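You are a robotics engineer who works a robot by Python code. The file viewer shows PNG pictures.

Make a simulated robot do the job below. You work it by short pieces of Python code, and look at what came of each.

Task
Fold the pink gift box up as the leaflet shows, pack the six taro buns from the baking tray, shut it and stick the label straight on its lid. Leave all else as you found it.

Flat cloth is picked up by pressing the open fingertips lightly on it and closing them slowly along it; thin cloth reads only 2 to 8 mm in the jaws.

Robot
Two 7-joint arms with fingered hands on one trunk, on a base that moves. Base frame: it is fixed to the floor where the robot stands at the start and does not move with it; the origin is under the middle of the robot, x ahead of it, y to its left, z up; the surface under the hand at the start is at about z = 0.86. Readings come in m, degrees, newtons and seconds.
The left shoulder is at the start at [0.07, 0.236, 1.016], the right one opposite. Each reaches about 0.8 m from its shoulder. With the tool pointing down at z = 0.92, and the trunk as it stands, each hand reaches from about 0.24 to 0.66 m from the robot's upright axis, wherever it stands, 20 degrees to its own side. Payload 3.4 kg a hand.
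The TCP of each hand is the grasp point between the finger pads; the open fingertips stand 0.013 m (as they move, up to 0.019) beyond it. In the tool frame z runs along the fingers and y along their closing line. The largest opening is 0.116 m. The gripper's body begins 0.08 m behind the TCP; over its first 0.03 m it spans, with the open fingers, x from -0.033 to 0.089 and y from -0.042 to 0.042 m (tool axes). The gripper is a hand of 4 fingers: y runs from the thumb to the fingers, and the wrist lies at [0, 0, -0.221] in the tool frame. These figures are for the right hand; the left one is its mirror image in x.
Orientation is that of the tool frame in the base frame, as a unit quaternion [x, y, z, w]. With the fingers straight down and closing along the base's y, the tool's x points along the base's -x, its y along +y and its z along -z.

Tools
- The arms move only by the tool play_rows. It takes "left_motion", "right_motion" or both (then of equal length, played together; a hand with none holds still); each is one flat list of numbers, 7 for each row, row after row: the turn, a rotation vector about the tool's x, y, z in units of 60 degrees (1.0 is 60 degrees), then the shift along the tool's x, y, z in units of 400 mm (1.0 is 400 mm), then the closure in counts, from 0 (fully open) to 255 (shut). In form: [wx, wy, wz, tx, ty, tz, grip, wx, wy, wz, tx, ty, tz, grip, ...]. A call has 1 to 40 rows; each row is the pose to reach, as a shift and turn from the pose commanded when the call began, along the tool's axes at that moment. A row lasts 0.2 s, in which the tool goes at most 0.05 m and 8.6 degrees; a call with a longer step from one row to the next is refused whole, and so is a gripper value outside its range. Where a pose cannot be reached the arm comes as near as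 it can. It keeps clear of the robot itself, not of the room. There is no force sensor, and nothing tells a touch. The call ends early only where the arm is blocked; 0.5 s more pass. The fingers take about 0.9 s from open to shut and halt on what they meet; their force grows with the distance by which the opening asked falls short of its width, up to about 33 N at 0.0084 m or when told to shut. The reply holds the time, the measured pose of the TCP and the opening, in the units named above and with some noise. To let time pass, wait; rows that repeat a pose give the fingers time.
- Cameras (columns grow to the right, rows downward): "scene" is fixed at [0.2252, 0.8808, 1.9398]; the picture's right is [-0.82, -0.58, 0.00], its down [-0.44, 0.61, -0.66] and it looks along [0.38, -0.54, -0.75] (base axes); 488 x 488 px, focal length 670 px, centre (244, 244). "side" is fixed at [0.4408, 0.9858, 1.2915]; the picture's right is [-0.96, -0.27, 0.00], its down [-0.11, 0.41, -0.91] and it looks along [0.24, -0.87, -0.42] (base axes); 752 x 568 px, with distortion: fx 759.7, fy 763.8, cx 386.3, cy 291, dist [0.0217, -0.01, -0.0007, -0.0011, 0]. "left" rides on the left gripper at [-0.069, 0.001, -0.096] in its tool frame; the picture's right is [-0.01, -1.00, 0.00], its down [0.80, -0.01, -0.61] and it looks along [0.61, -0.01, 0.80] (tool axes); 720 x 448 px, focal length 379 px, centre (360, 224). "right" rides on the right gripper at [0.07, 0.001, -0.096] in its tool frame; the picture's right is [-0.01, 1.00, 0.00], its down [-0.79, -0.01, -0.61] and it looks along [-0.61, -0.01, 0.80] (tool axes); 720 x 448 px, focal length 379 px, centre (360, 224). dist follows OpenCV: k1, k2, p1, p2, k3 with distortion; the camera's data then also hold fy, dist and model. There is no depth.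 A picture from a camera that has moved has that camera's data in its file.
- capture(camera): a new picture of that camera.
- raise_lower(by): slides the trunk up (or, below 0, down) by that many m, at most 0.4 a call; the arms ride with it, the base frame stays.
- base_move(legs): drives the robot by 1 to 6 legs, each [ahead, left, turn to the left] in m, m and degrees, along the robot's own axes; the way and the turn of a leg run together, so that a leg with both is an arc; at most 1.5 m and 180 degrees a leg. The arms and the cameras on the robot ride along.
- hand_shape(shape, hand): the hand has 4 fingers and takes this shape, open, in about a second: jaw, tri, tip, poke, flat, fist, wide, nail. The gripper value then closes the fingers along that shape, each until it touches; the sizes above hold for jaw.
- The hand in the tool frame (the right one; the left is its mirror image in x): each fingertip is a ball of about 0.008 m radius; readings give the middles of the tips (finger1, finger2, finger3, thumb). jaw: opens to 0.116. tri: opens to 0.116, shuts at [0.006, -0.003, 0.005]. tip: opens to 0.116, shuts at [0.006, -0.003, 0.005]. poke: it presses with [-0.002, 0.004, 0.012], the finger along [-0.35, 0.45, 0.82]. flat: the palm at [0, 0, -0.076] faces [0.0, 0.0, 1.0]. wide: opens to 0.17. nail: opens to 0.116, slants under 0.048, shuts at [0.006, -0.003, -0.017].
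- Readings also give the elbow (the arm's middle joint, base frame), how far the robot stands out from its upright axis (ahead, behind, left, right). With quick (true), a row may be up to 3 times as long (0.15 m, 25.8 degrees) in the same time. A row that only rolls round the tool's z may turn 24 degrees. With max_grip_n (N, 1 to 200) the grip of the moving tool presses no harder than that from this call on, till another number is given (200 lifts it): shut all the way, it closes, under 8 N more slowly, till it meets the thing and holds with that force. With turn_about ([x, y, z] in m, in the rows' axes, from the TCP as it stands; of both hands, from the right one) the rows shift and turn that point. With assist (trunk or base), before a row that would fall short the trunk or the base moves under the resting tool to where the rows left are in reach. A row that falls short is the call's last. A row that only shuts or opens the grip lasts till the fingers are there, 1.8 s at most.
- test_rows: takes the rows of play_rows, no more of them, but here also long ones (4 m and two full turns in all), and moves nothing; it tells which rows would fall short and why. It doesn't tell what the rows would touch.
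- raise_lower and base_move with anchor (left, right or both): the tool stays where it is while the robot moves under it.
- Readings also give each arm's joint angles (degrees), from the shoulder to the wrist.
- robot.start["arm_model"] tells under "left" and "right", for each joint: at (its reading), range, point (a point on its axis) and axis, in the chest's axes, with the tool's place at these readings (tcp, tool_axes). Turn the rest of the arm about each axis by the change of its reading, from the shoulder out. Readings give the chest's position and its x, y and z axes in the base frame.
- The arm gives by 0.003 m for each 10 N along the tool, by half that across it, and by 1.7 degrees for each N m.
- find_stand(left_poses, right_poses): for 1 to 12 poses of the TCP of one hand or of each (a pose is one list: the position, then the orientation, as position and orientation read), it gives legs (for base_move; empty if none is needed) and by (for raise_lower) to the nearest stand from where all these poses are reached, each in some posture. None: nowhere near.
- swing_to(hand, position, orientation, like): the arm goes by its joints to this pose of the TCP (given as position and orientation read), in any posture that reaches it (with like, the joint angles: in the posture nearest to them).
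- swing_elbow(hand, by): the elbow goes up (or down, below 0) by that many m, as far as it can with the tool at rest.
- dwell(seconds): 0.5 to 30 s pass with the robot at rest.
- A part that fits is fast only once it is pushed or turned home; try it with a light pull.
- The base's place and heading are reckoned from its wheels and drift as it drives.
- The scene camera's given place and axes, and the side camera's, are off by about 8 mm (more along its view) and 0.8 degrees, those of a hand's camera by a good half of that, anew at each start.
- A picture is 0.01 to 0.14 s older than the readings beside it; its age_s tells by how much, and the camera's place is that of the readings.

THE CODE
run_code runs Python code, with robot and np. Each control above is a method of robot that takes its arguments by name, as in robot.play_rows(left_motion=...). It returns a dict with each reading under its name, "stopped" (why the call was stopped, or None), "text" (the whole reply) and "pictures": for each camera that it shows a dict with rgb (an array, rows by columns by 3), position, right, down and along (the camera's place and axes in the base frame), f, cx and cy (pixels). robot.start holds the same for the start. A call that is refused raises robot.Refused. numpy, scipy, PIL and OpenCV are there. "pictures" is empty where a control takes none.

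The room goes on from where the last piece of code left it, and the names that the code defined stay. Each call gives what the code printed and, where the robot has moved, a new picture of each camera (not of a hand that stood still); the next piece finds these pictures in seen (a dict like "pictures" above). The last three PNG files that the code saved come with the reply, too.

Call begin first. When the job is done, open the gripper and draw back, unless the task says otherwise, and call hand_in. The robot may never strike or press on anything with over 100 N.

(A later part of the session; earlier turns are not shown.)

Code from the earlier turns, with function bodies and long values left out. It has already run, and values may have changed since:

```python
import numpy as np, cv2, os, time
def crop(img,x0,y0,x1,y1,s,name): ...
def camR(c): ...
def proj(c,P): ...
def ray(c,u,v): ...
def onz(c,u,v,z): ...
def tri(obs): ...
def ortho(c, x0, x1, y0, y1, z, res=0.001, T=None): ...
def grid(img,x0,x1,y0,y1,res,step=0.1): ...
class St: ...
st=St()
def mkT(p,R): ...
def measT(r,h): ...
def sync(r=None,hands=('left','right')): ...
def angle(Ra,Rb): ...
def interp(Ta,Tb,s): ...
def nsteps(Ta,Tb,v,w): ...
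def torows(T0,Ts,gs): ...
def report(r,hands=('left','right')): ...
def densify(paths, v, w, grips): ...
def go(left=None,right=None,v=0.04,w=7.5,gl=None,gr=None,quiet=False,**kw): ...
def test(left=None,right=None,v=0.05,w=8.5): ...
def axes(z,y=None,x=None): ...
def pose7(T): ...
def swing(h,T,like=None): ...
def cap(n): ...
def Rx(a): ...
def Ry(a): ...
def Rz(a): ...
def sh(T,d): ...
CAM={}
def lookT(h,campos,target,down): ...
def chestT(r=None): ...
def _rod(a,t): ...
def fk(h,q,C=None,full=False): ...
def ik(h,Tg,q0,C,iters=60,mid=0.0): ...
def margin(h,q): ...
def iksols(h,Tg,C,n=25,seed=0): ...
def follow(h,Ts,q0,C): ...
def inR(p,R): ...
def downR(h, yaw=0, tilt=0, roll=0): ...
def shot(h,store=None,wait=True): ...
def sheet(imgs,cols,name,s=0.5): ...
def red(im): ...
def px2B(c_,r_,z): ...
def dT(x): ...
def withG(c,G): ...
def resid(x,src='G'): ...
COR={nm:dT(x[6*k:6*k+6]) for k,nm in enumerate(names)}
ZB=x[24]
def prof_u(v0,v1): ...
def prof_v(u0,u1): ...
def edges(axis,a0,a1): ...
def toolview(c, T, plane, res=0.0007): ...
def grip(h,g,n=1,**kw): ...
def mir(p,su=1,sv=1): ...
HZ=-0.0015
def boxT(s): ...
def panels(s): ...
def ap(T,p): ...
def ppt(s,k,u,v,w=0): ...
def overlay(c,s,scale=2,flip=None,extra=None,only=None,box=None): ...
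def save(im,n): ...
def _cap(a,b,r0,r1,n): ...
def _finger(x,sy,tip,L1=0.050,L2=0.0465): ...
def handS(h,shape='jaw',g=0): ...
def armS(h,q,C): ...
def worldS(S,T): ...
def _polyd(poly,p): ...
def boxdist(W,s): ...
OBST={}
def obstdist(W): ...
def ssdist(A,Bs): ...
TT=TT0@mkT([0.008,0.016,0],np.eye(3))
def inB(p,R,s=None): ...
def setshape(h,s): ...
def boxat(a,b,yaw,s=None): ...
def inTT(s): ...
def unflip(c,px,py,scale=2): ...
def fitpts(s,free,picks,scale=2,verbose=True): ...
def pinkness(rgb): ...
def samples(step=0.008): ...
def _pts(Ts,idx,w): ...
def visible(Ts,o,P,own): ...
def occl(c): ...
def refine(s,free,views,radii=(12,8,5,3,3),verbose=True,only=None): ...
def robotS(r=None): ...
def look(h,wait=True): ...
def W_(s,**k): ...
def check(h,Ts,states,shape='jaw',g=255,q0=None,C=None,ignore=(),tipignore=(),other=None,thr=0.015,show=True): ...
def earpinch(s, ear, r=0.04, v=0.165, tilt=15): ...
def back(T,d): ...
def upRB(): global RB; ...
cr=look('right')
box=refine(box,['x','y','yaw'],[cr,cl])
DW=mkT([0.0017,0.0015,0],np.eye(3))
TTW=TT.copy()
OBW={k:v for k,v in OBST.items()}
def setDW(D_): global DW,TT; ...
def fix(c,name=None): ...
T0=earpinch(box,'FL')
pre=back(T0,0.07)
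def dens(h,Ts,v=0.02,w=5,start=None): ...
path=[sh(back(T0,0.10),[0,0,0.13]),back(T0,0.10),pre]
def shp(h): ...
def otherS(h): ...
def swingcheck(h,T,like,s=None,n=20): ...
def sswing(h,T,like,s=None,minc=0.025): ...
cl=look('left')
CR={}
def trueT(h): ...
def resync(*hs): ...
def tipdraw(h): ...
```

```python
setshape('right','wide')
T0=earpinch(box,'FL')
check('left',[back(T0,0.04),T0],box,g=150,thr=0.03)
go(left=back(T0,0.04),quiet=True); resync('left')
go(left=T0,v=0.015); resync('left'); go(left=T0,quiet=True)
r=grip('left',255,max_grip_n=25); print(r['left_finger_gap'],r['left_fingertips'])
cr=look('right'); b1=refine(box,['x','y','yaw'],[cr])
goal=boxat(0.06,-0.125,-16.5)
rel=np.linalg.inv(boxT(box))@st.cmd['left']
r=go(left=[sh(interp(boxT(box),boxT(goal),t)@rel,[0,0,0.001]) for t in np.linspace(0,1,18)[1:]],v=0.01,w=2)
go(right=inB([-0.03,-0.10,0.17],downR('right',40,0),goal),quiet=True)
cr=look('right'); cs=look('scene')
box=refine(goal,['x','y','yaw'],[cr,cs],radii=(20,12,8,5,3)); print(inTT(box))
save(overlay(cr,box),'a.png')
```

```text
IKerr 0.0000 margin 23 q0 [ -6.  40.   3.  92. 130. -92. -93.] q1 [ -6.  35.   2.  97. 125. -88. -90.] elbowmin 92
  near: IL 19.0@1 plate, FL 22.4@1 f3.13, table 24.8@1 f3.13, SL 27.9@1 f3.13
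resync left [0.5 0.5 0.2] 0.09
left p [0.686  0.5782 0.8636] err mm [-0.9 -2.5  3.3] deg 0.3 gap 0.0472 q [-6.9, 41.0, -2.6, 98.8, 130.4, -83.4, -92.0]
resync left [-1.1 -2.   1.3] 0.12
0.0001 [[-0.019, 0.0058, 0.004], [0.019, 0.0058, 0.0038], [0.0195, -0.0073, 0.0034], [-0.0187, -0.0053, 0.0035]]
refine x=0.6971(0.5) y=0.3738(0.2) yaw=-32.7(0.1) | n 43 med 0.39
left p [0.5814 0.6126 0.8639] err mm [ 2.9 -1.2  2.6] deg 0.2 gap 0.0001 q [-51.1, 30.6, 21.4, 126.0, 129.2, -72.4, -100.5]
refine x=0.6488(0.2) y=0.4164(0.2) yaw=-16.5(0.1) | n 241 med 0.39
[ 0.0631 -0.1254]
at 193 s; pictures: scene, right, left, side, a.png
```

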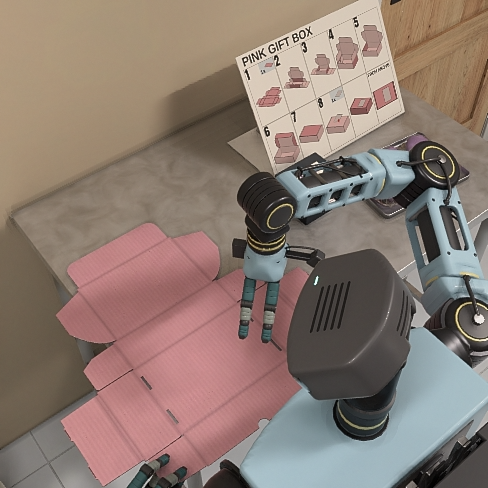

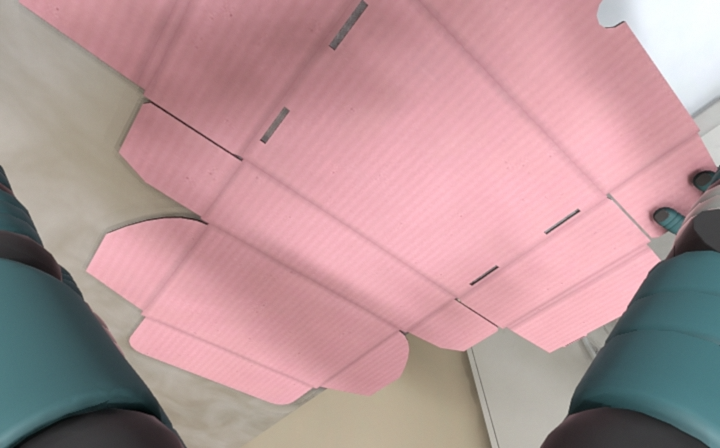

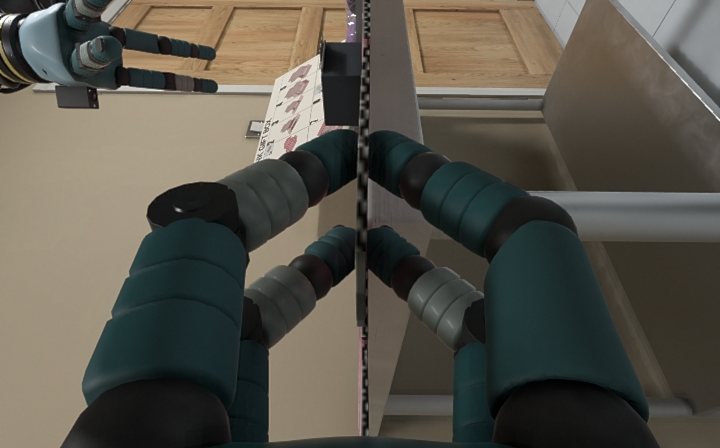

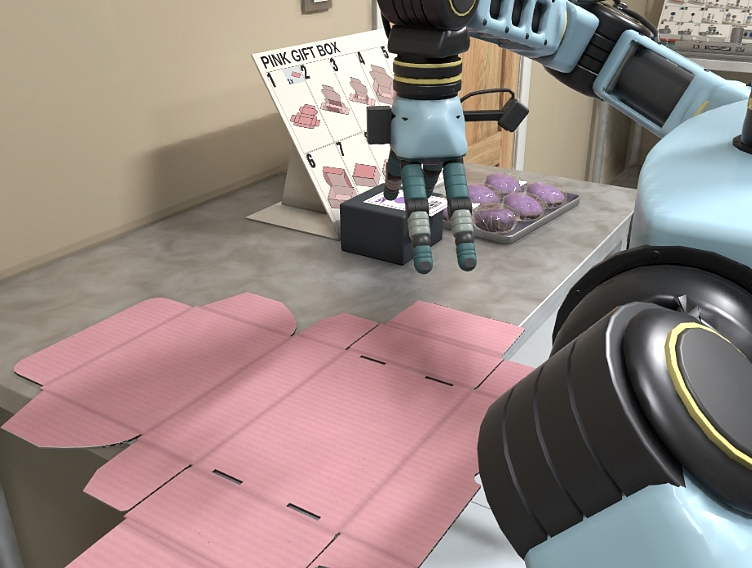

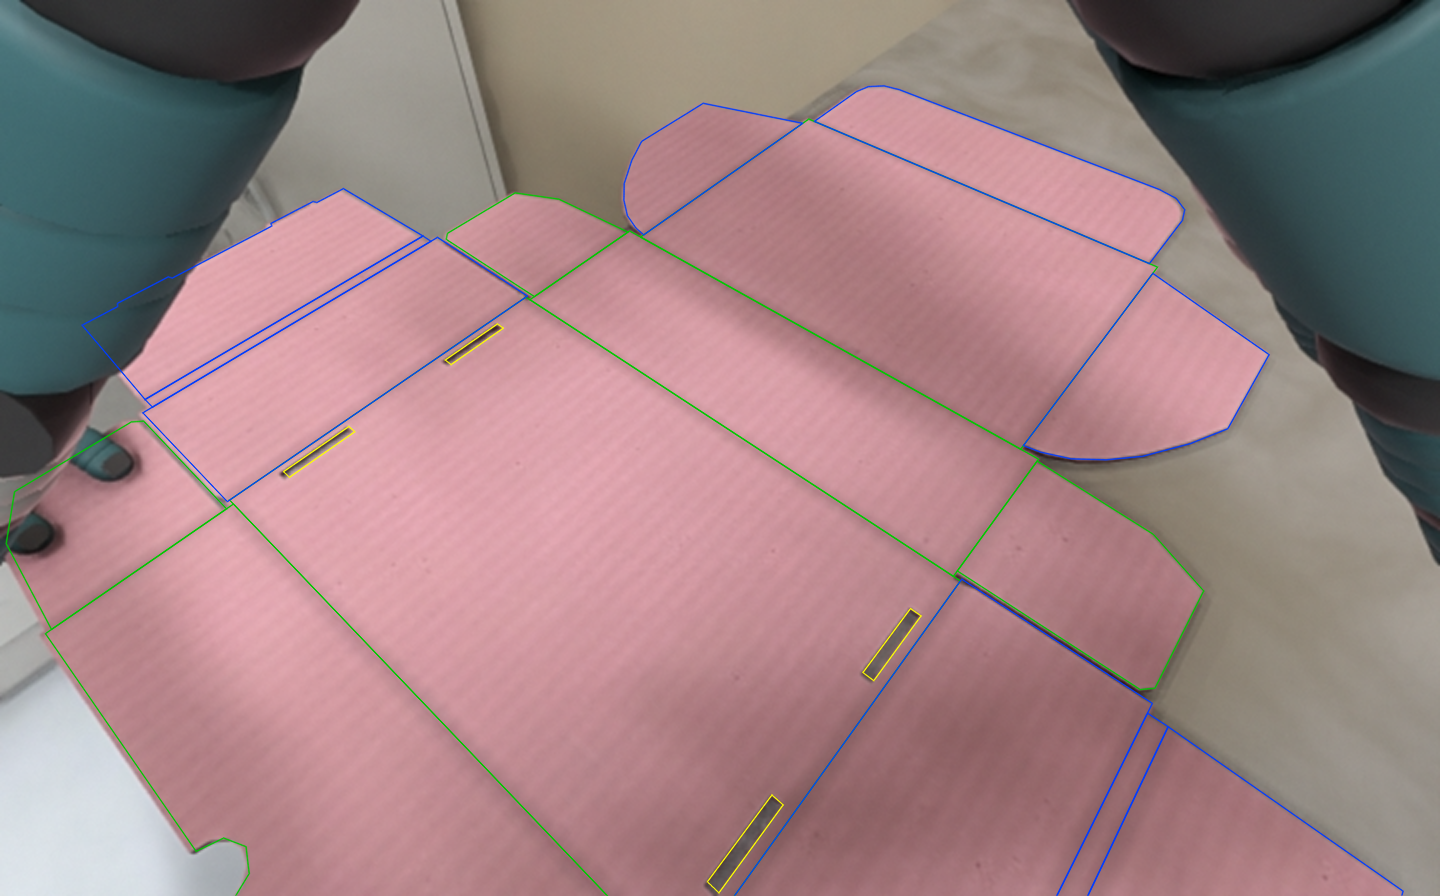

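```python
go(right=inB([-0.03,-0.13,0.16],downR('right',75,5)),quiet=True)
resync('left')
def arc(s,k,angs,rel,panel=None,dz=0):
    return [sh(panels(W_(s,**{k:a}))[panel or k]@rel,[0,0,dz]) for a in angs]
Tl=st.cmd['left']; relF=np.linalg.inv(panels(box)['F'])@Tl; print(np.round(relF[:3,3],4))
relF[2,3]=HZ
print(test(left=arc(box,'F',range(0,121,8),relF))[:300])
r=go(left=arc(box,'F',range(0,51,5),relF,dz=0.0005),w=5)
cr=look('right'); cs=look('scene')
b1=refine(W_(box,F=50),['x','y','yaw','F','FL','FR'],[cr,cs])
save(overlay(cr,b1),'a.png')
```

```text
resync left [ 2.1 -0.6  0. ] 0.26
[-0.1212  0.1693 -0.0005]
every row is in reach
left fingertips at the last pose, as now bent (base frame): [[0.651, 0.583, 0.911], [0.637, 0.598, 0.88], [0.627, 0.601, 0.886], [0.641, 0.586, 0.917]]
left p [0.5957 0.609  0.8953] err mm [0.7 0.1 2.4] deg 0.5 gap 0.0001 q [-50.5, 42.6, 28.6, 133.5, 126.7, -68.3, -37.9]
refine x=0.6549(0.3) y=0.4153(0.3) yaw=-16.7(0.1) F=45.8(0.4) FL=0.8(2.2) FR=-58.4(20.0) | n 203 med 0.28
at 199 s; pictures: scene, right, left, side, a.png
```

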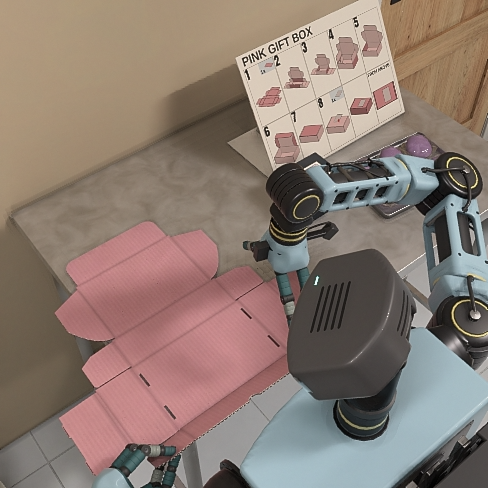

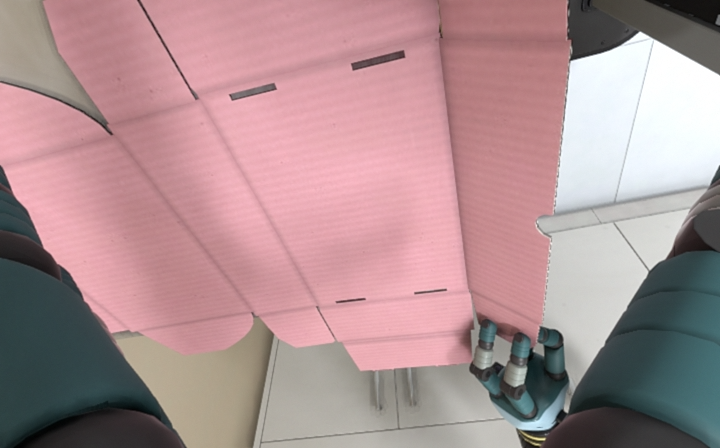

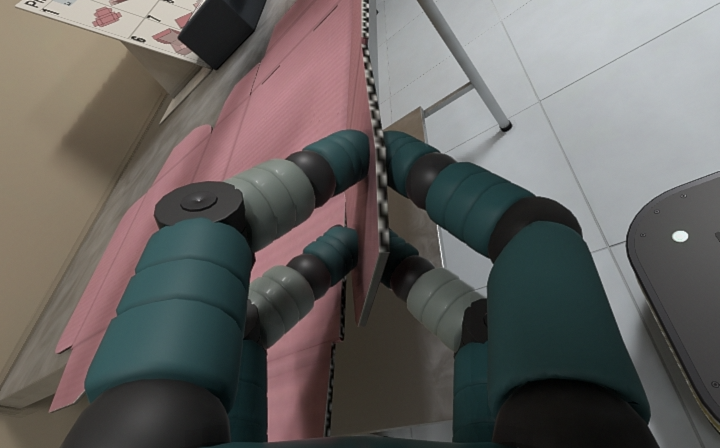

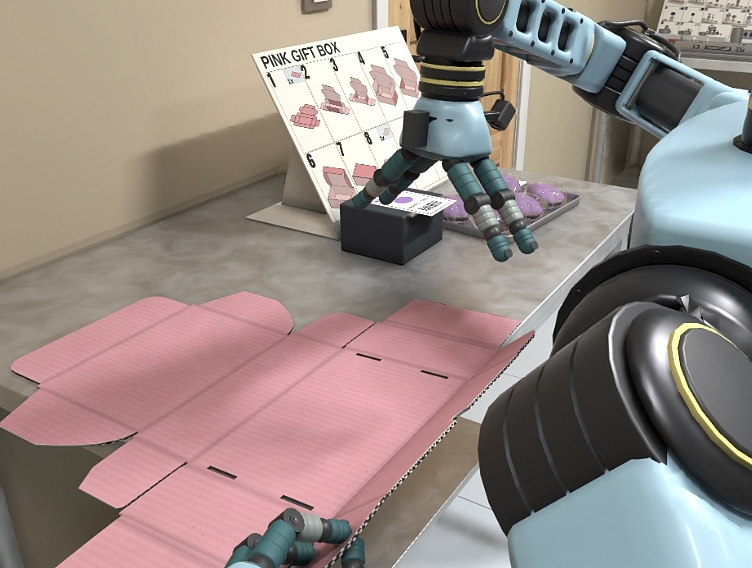

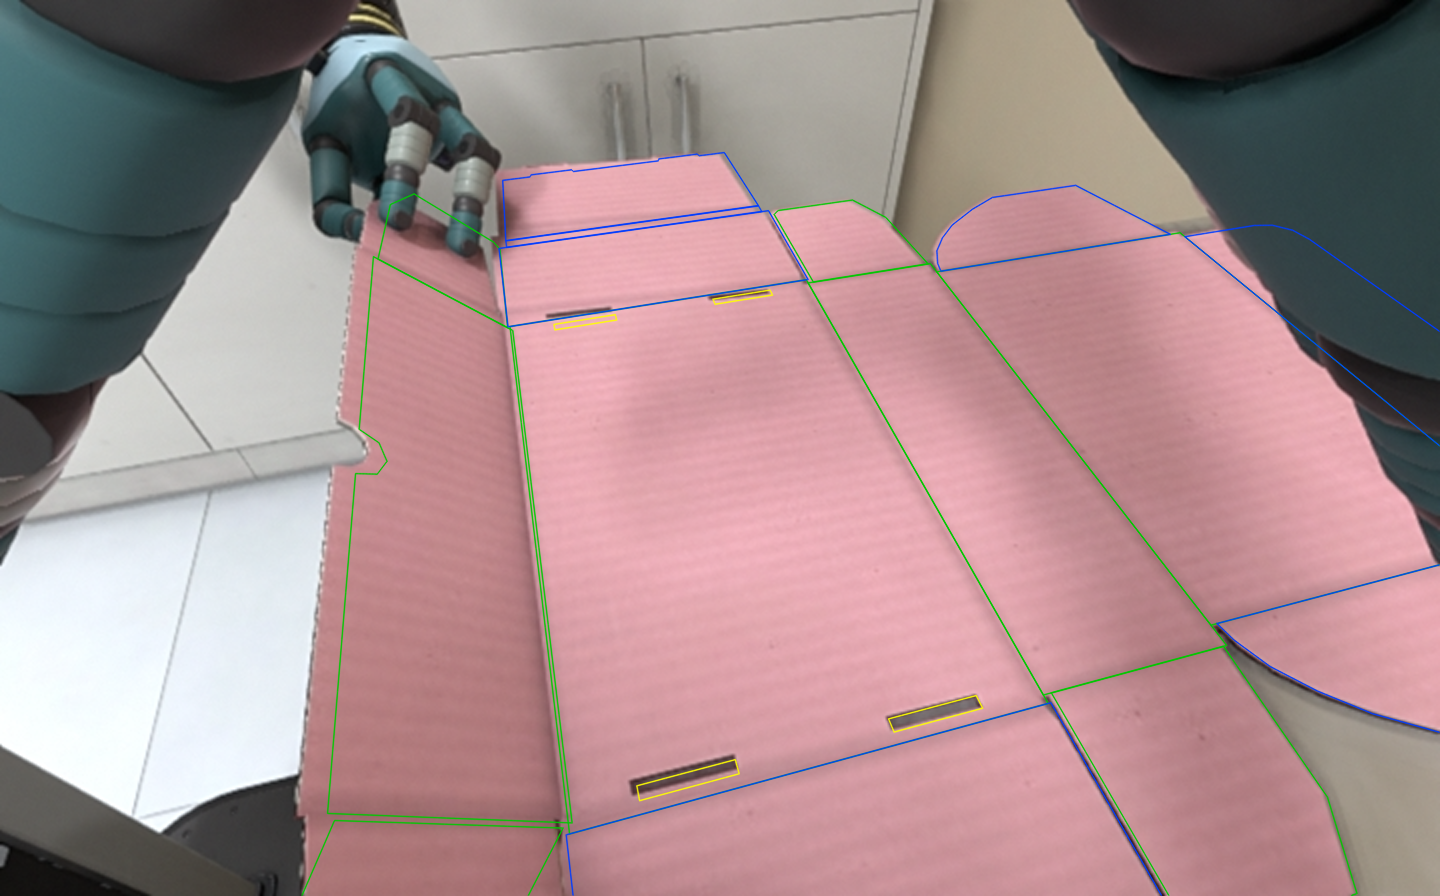

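```python
cd=look('side')
b2=W_(b1,F=40,FR=0,pitch=2,K=2,z=ZB+0.003,FL=-8)
b2=refine(b2,['x','y','z','yaw','pitch','roll','F','FL','FR','K','SL','SR'],[cr,cs,cd])
save(overlay(cr,b2),'a.png'); save(overlay(cd,b2,box=(0,250,600,568)),'b.png')
print(st.last['left_fingertips'])
```

```text
refine x=0.6544(0.4) y=0.4158(0.3) z=0.8681(0.2) yaw=-16.7(0.1) pitch=3.9(0.3) roll=-0.1(0.1) F=38.5(0.7) FL=-9.9(2.2) FR=-5.9(5.4) K=3.8(0.3) SL=-0.2(0.3) SR=-0.3(0.2) | n 400 med 0.24
[[-0.0185, 0.0038, 0.0046], [0.0195, 0.007, 0.0028], [0.0192, -0.0064, 0.004], [-0.0183, -0.0091, 0.0049]]
at 199 s; pictures: scene, side, a.png, b.png
```

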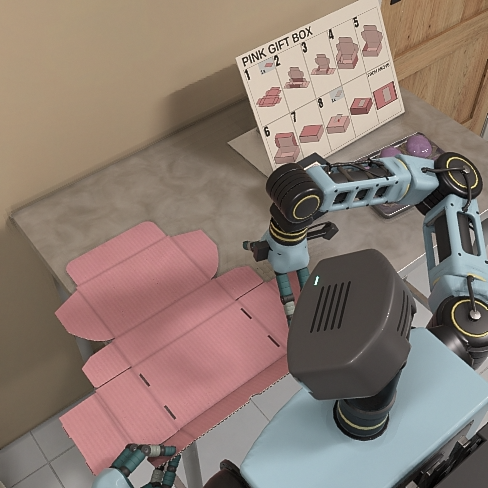

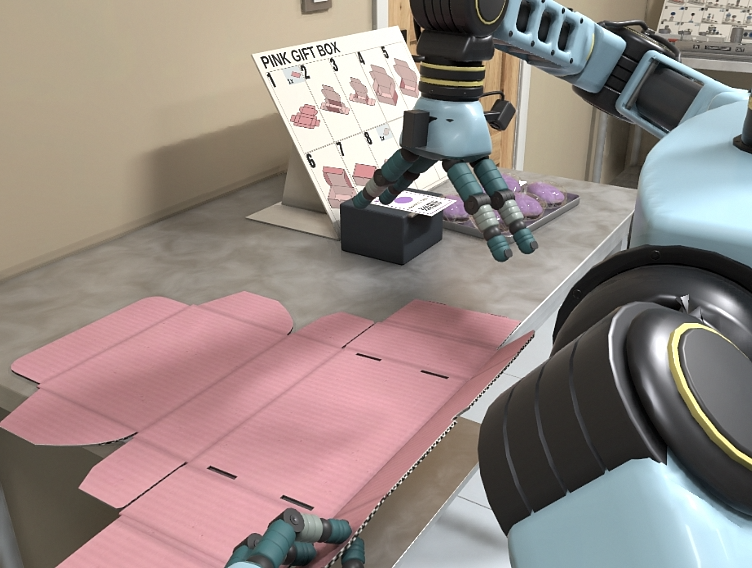

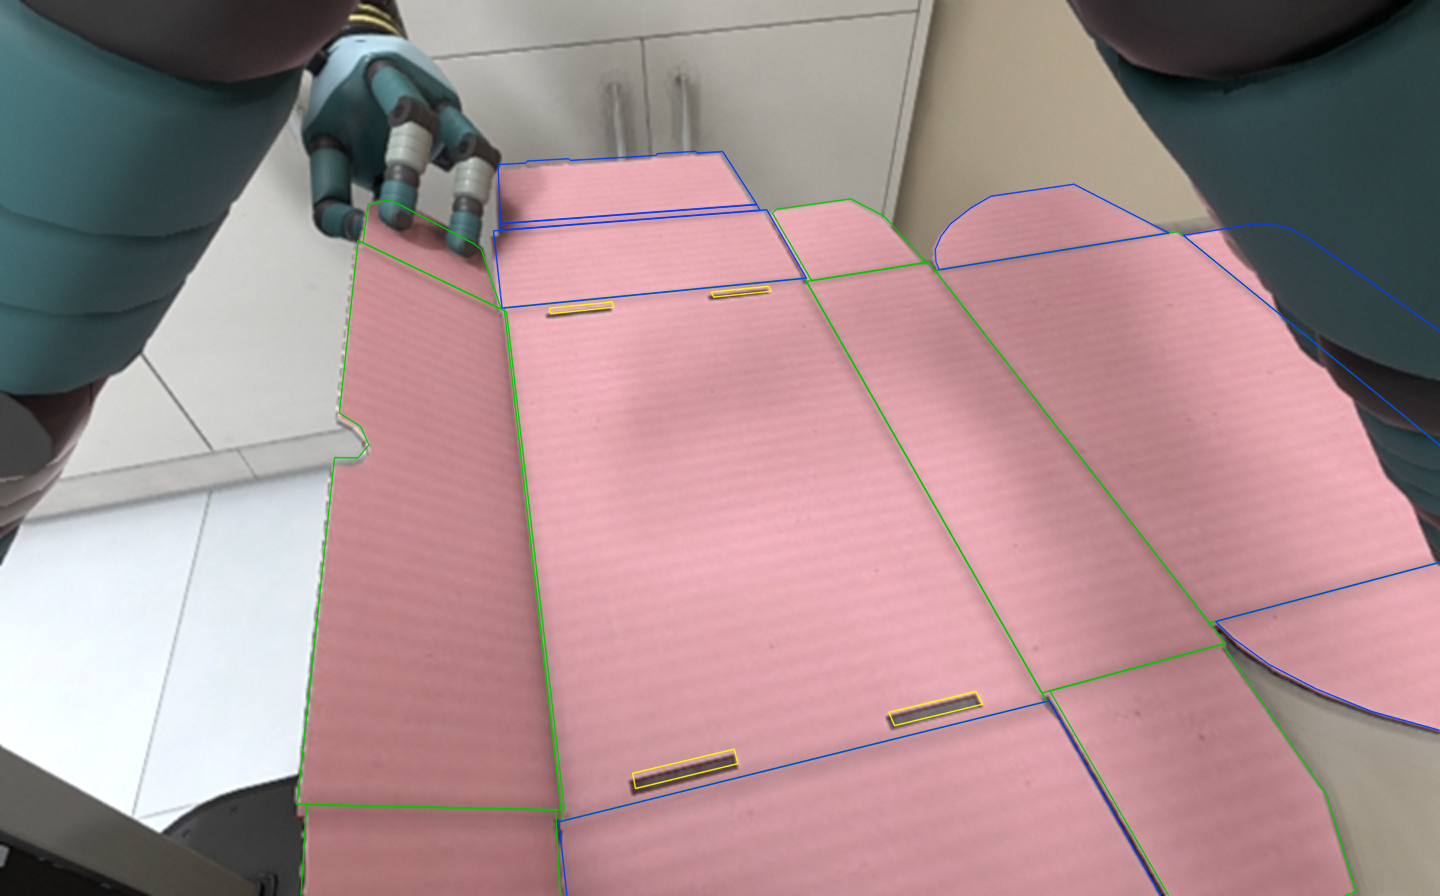

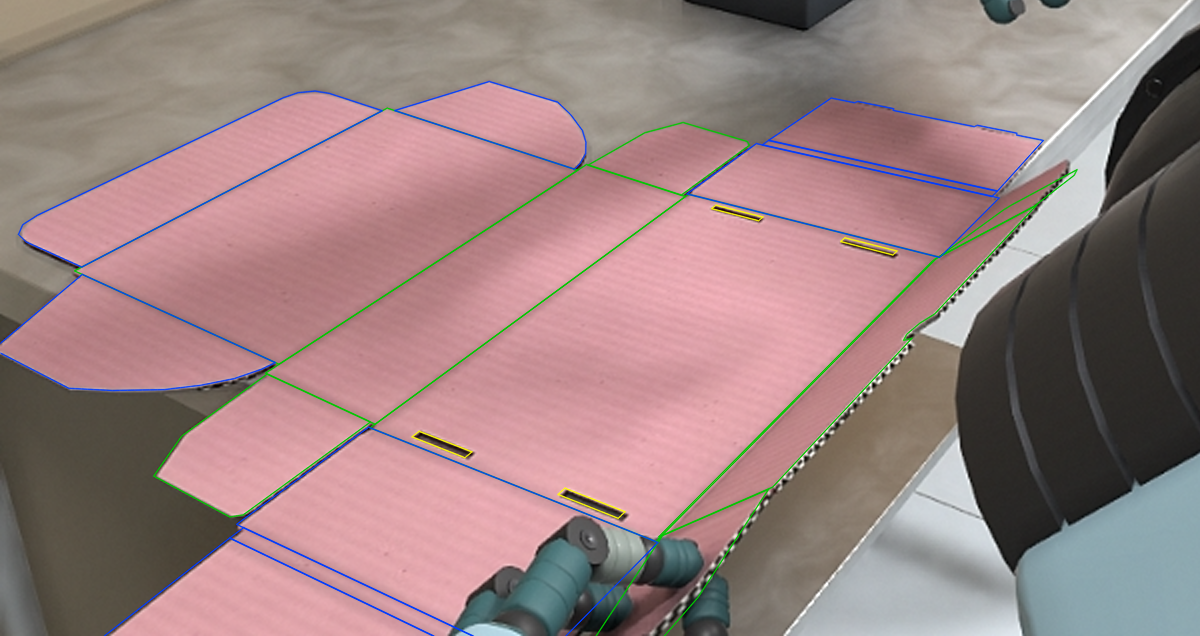

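```python
r=go(left=arc(box,'F',range(55,101,5),relF,dz=0.0),w=5)
cr=look('right'); cs=look('scene',False); cd=look('side',False)
b2=W_(box,F=92)
b2=refine(b2,['x','y','z','yaw','pitch','roll','F','FL','FR','K'],[cr,cs,cd],radii=(20,12,8,5,3))
save(overlay(cr,b2),'a.png'); print(st.last['left_fingertips'])
```

```text
left p [0.6273 0.5983 0.904 ] err mm [-0.5 -0.9  2.4] deg 0.4 gap 0.0001 q [-38.3, 71.9, 16.7, 123.0, 143.9, -64.4, 5.1]
refine x=0.6560(0.3) y=0.4157(0.2) z=0.8637(0.4) yaw=-16.8(0.1) pitch=0.7(0.2) roll=-0.0(0.1) F=94.2(0.5) FL=-4.2(1.7) FR=0.8(1.4) K=0.7(0.2) | n 516 med 0.38
[[-0.0185, 0.0038, 0.0046], [0.0187, 0.006, 0.0046], [0.0192, -0.0064, 0.004], [-0.0182, -0.0083, 0.0048]]
at 202 s; pictures: scene, left, side, a.png
```

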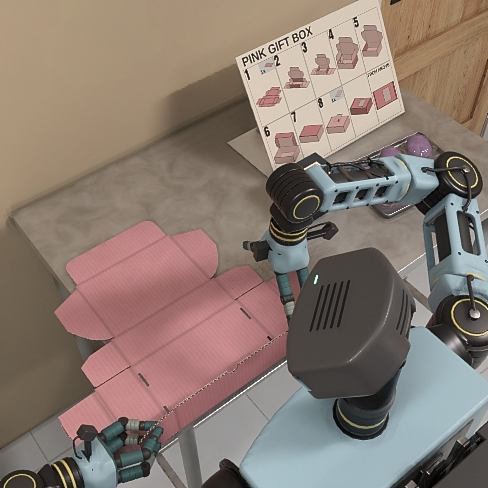

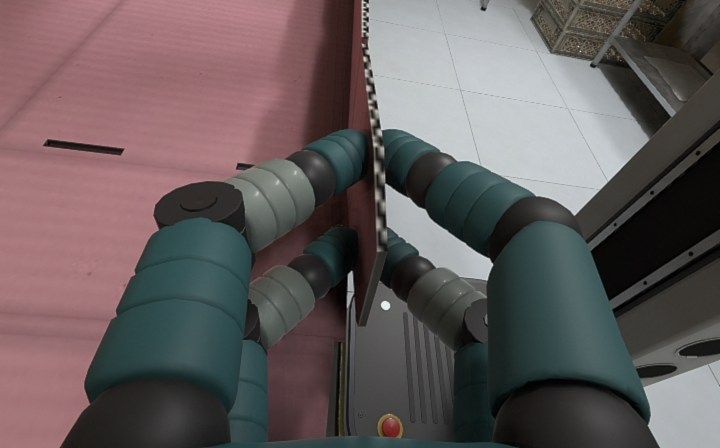

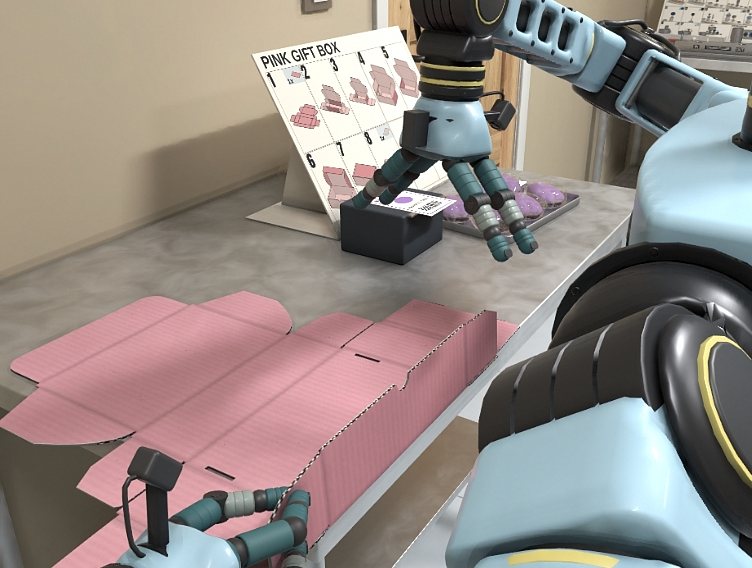

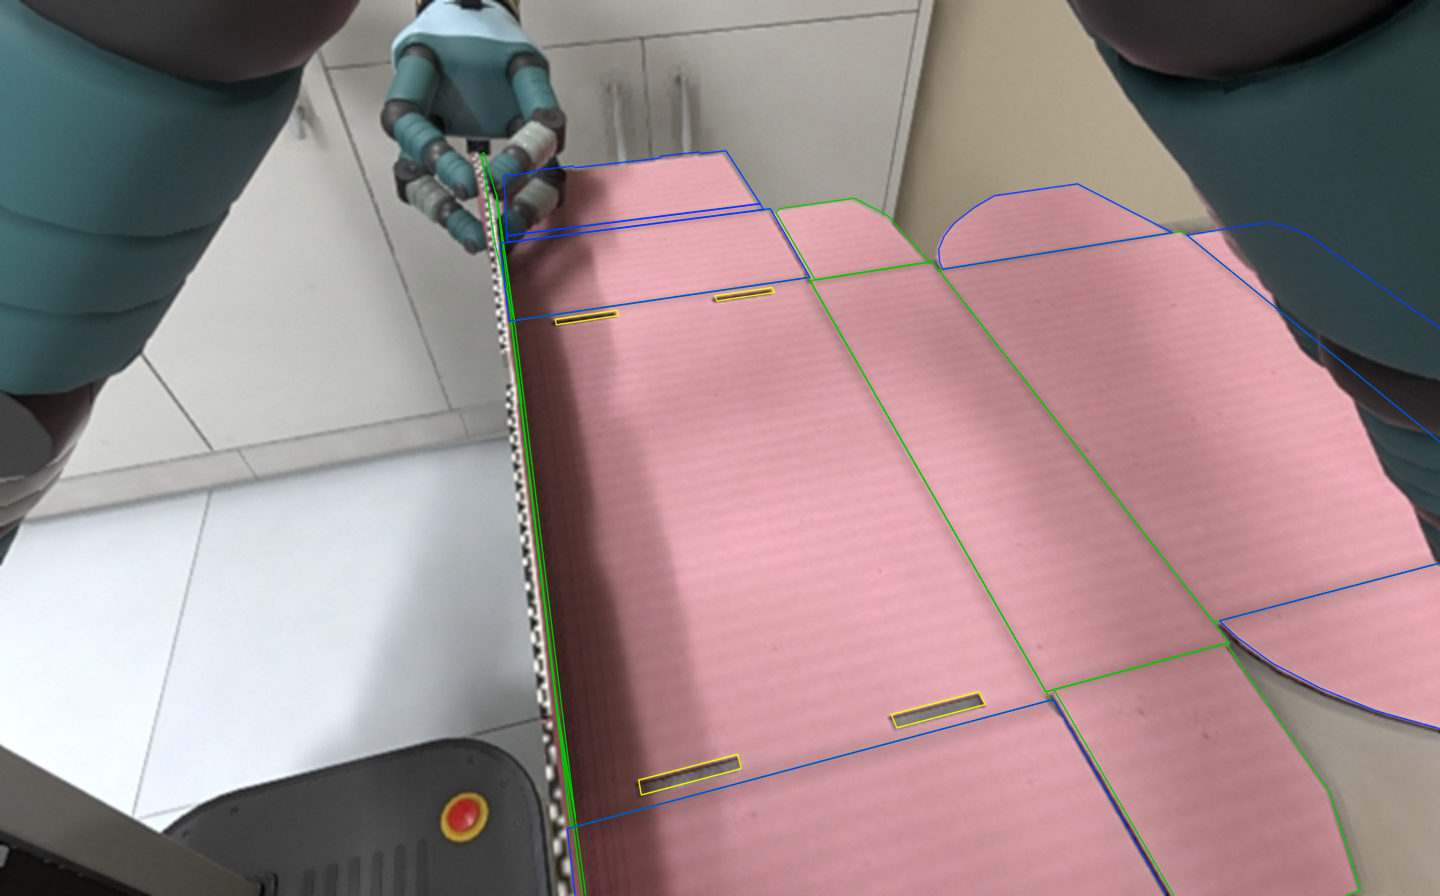

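```python
r=go(left=arc(box,'F',(105,110,114,118),relF),w=4)
cr=look('right'); cs=look('scene',False); cd=look('side',False)
b2=refine(W_(b2,F=112),['x','y','z','yaw','pitch','roll','F','FL','FR','K'],[cr,cs,cd],radii=(12,8,5,3))
r=go(left=arc(box,'F',(112,106,100,96),relF),w=4)
grip('left',140)
go(left=back(st.cmd['left'],0.06),v=0.02)
cr=look('right'); cs=look('scene',False); cd=look('side',False); cl=look('left',False)
b3=refine(W_(b2,F=88,z=ZB,pitch=0,roll=0,K=0),['x','y','yaw','F','FL','FR'],[cr,cs,cd,cl],radii=(25,15,8,5,3))
save(overlay(cr,b3),'a.png')
```

```text
left p [0.64   0.5953 0.9006] err mm [ 0.3 -0.4  3.3] deg 0.8 gap 0.0001 q [-18.1, 71.1, -1.4, 116.5, 143.7, -69.9, 23.0]
refine x=0.6546(0.2) y=0.4157(0.2) z=0.8631(0.3) yaw=-16.6(0.1) pitch=-0.1(0.2) roll=0.0(0.1) F=113.3(0.3) FL=-3.2(1.6) FR=0.7(0.8) K=-0.1(0.3) | n 534 med 0.47
left p [0.6258 0.6013 0.9043] err mm [0.8 1.3 2.3] deg 0.2 gap 0.0001 q [-34.7, 62.9, 17.2, 124.2, 135.6, -68.7, 8.5]
left p [0.6421 0.6542 0.9197] err mm [-1.  -0.9  2.1] deg 0.4 gap 0.0526 q [-40.0, 60.7, 29.8, 118.5, 139.0, -79.7, 8.0]
refine x=0.6572(0.2) y=0.4151(0.2) yaw=-17.0(0.1) F=75.0(0.2) FL=-1.0(0.2) FR=1.7(1.1) | n 607 med 0.46
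at 209 s; pictures: scene, left, side, a.png
```

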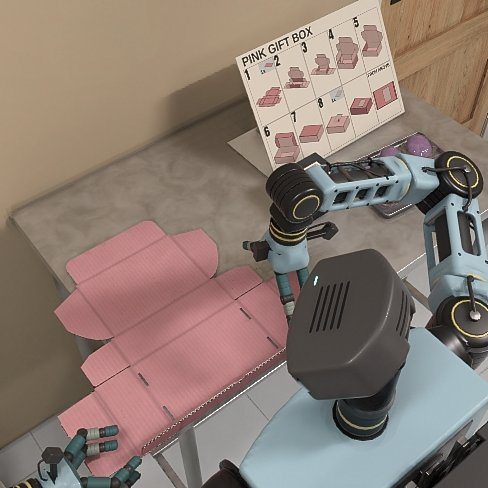

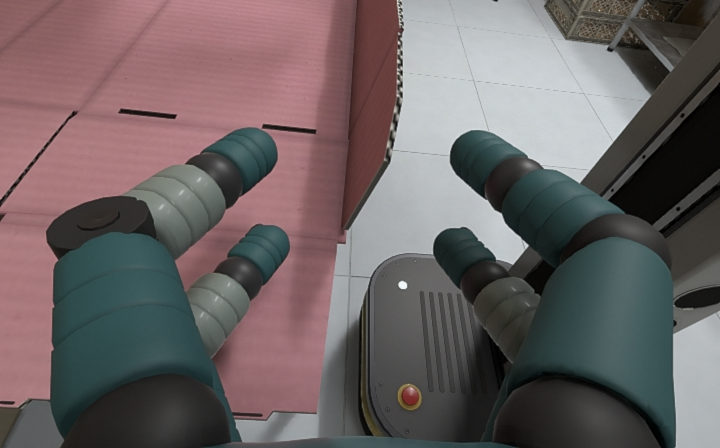

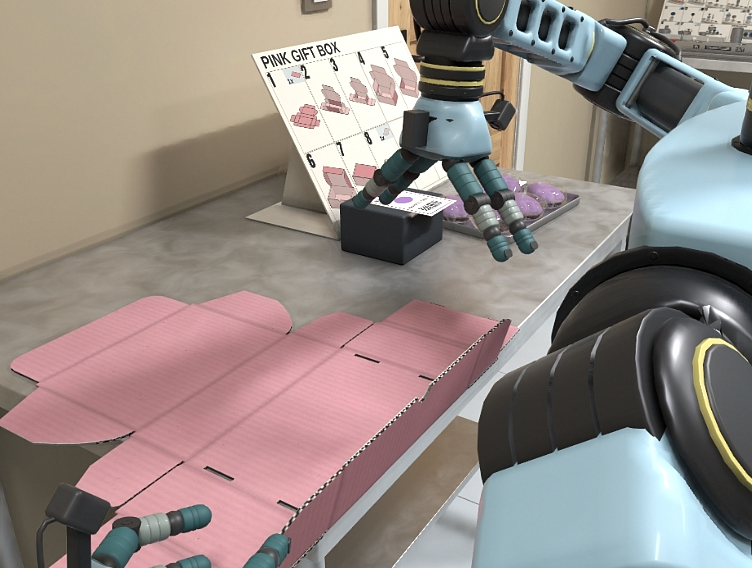

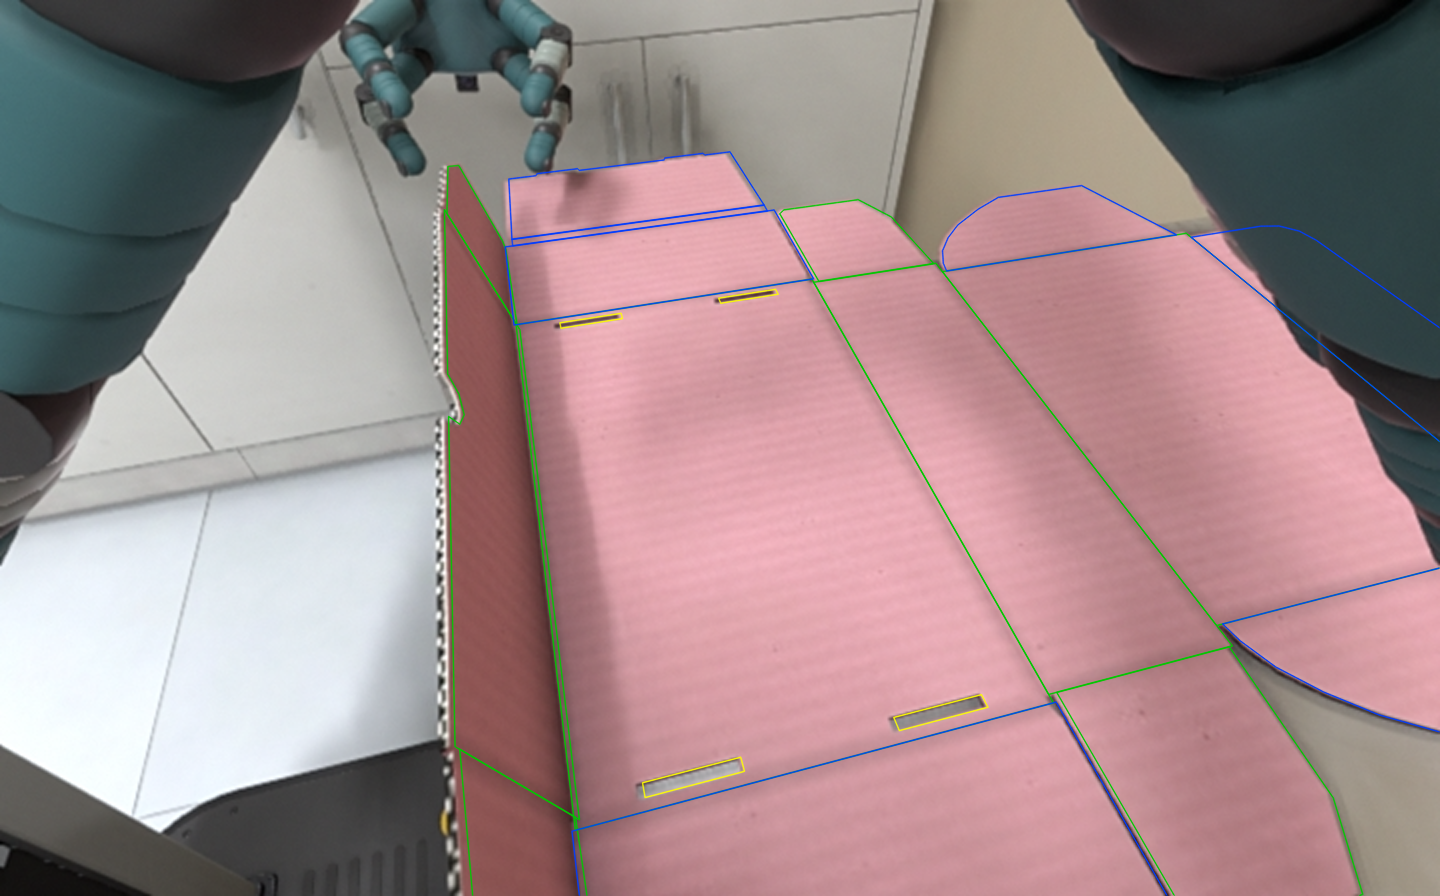

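```python
st.last=robot.dwell(seconds=15)
cr=look('right',False); cs=look('scene',False); cd=look('side',False); cl=look('left',False)
box=refine(b3,['x','y','yaw','F','FL','FR'],[cr,cs,cd,cl],radii=(8,5,3))
for tilt,rr_,vv in ((30,0.043,0.16),(45,0.047,0.155),(60,0.05,0.15)):
    ss=[W_(box,F=a) for a in (75,90,105,120,130,138)]
    print(tilt); check('left',[earpinch(s,'FL',rr_,vv,tilt) for s in ss],ss,tipignore=['FL'])
```

```text
refine x=0.6572(0.2) y=0.4150(0.2) yaw=-17.0(0.1) F=75.0(0.2) FL=-1.0(0.2) FR=1.7(1.1) | n 607 med 0.46
30
 IKerr 0.0000 margin 5 q0 [-38.  48.  29. 139. 110. -71.  10.] q1 [ 16.  56. -22. 103. 128. -92.  56.] elbowmin 103
  near: PL -6.8@5 f2.6, IL -6.4@5 f2.6, SL -5.0@5 f2.7, FL_tip -4.0@5 f3.13, FL 3.8@1 f3.11
45
 IKerr 0.0194 margin 1 q0 [-30.  57.  26. 143. 100. -72.  26.] q1 [ 39.  56. -43.  99. 126. -98.  59.] elbowmin 99
  near: FL_tip -4.0@5 f2.13, SL 2.8@5 f2.6, PL 2.9@5 f2.6, FL 3.8@3 f4.11, IL 5.4@5 f2.6, F 13.9@5 f4.13
60
 IKerr 0.0420 margin 1 q0 [-19.  91.  16. 143. 103. -58.  43.] q1 [-65. 137.  41.  94. 161. -82.  33.] elbowmin 94
  near: FL_tip -4.0@3 f3.13, FL 3.8@3 f3.11, F 6.1@5 f4.13, SL 11.2@5 f2.6, PL 13.8@5 f2.6
at 224 s; pictures: scene, side
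```

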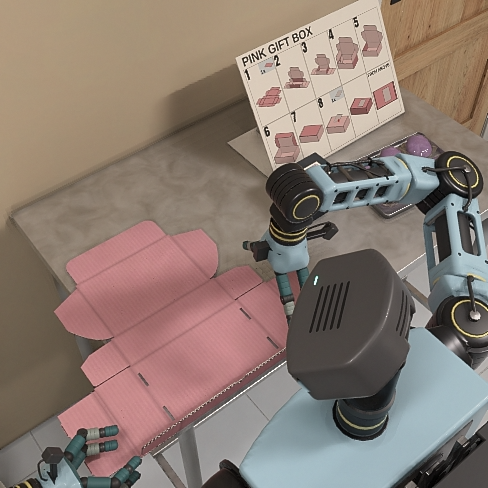

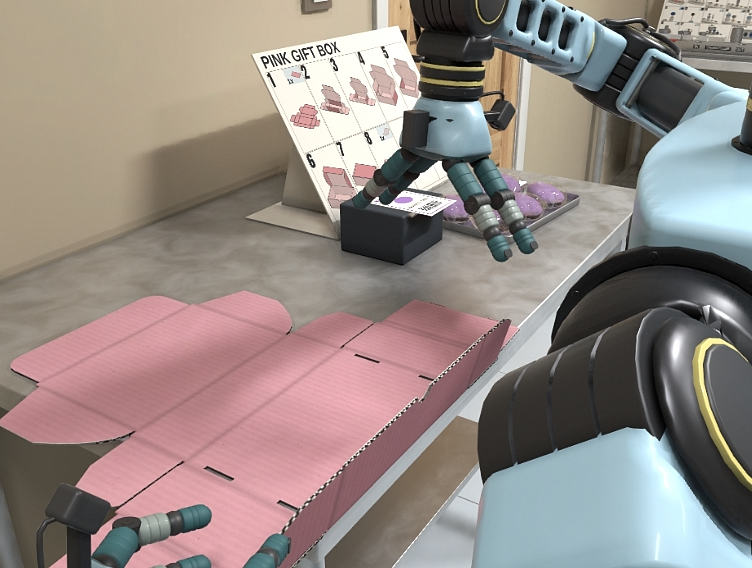

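```python
box=W_(box,FR=0,FL=0)
def views(*ns):
    st.last=robot.dwell(seconds=0.5); return [look(n,False) for n in ns]
T0=earpinch(box,'FL',0.042,0.163,24)
ss=[W_(box,F=a) for a in list(range(80,136,5))]; Ts=[earpinch(s,'FL',0.042,0.163,24) for s in ss]
check('left',dens('left',[back(T0,0.055),T0]),box,g=140)
print(test(left=[back(T0,0.055),T0]+Ts)[:300])
go(left=back(T0,0.055),quiet=True); resync('left'); go(left=T0,v=0.015,quiet=True); resync('left'); go(left=T0,quiet=True)
grip('left',255)
r=go(left=[sh(T,[0,0,-0.001]) for T in Ts],w=5)
V=views('right','scene','side')
b2=refine(W_(box,F=130),['x','y','z','yaw','pitch','roll','F','FL','FR','K','SL'],V,radii=(15,8,5,3))
save(overlay(V[0],b2),'a.png')
```

```text
IKerr 0.0000 margin 10 q0 [-32.  51.  29. 120. 129. -86.  12.] q1 [-30.  38.  25. 134. 110. -82.   7.] elbowmin 120
  near: 
every row is in reach
left fingertips at the last pose, as now bent (base frame): [[0.689, 0.567, 0.881], [0.67, 0.588, 0.856], [0.625, 0.603, 0.904], [0.642, 0.581, 0.929]]
resync left [-2.2  0.5 -0.3] 0.43
resync left [ 0.4 -0.7  2.4] 0.46
left p [0.6622 0.5896 0.8921] err mm [2.6 1.1 2. ] deg 0.6 gap 0.0008 q [12.2, 64.3, -24.2, 105.4, 136.5, -83.0, 45.9]
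refine x=0.6582(0.2) y=0.4170(0.3) z=0.8633(0.3) yaw=-16.9(0.1) pitch=-0.2(0.2) roll=0.1(0.1) F=135.8(0.4) FL=-9.7(2.7) FR=-11.5(1.4) K=-0.2(0.2) SL=-3.7(0.8) | n 513 med 0.38
at 234 s; pictures: scene, left, side, a.png
```

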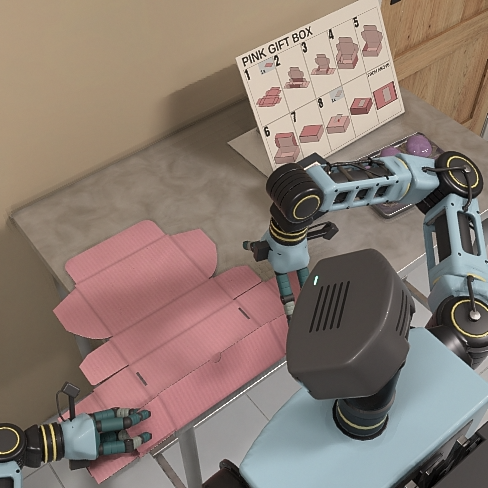

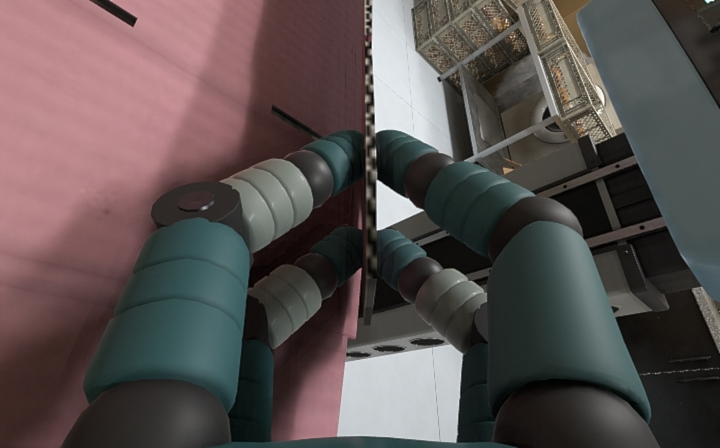

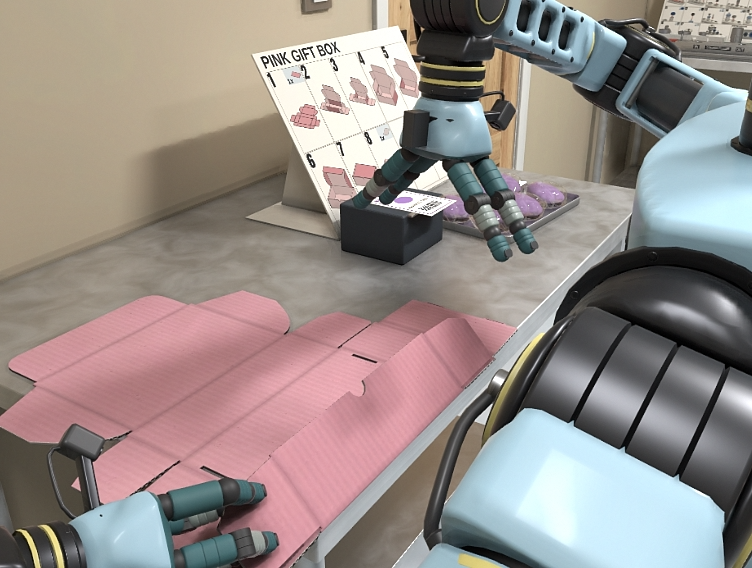

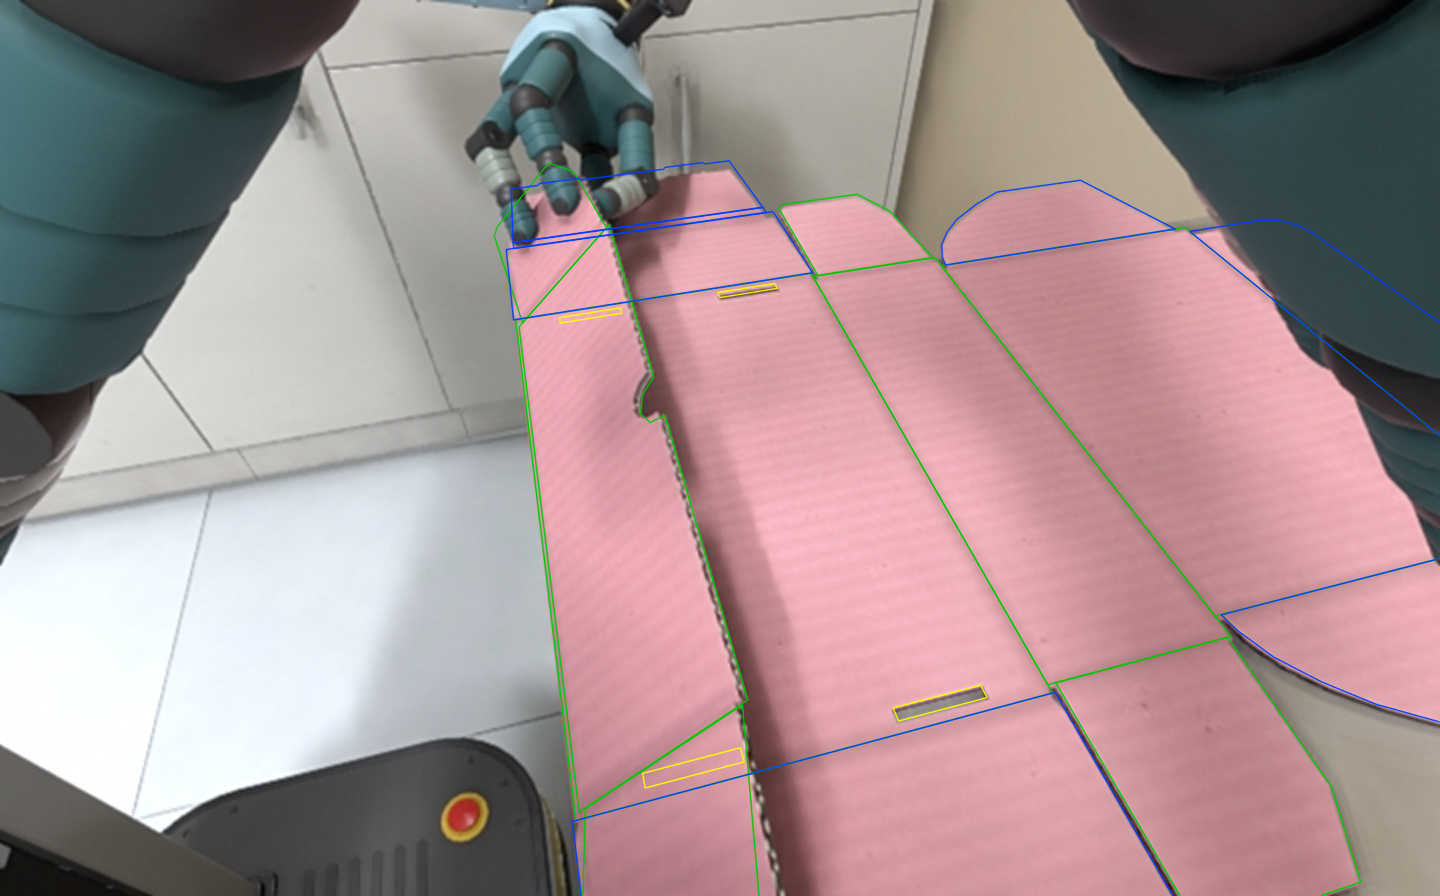

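```python
r=go(left=[earpinch(W_(box,F=a),'FL',0.042,0.163,24) for a in range(130,91,-5)],w=5)
grip('left',140)
go(left=back(st.cmd['left'],0.06),v=0.02)
V=views('right','scene','side','left')
box=refine(W_(box,F=92),['x','y','yaw','F','FL','FR'],V,radii=(20,12,8,5,3))
save(overlay(V[0],box),'a.png')
```

```text
left p [0.6347 0.5973 0.9049] err mm [1.  0.8 1.1] deg 0.5 gap 0.0006 q [-32.8, 69.3, 18.2, 126.4, 131.4, -65.7, 13.6]
left p [0.6541 0.6487 0.9287] err mm [2.3 0.5 0.6] deg 0.5 gap 0.0526 q [-36.1, 64.4, 31.1, 120.8, 133.4, -79.4, 14.2]
refine x=0.6581(0.2) y=0.4156(0.2) yaw=-16.7(0.0) F=93.3(0.2) FL=-0.3(0.8) FR=0.4(1.0) | n 555 med 0.47
at 239 s; pictures: scene, left, side, a.png
```

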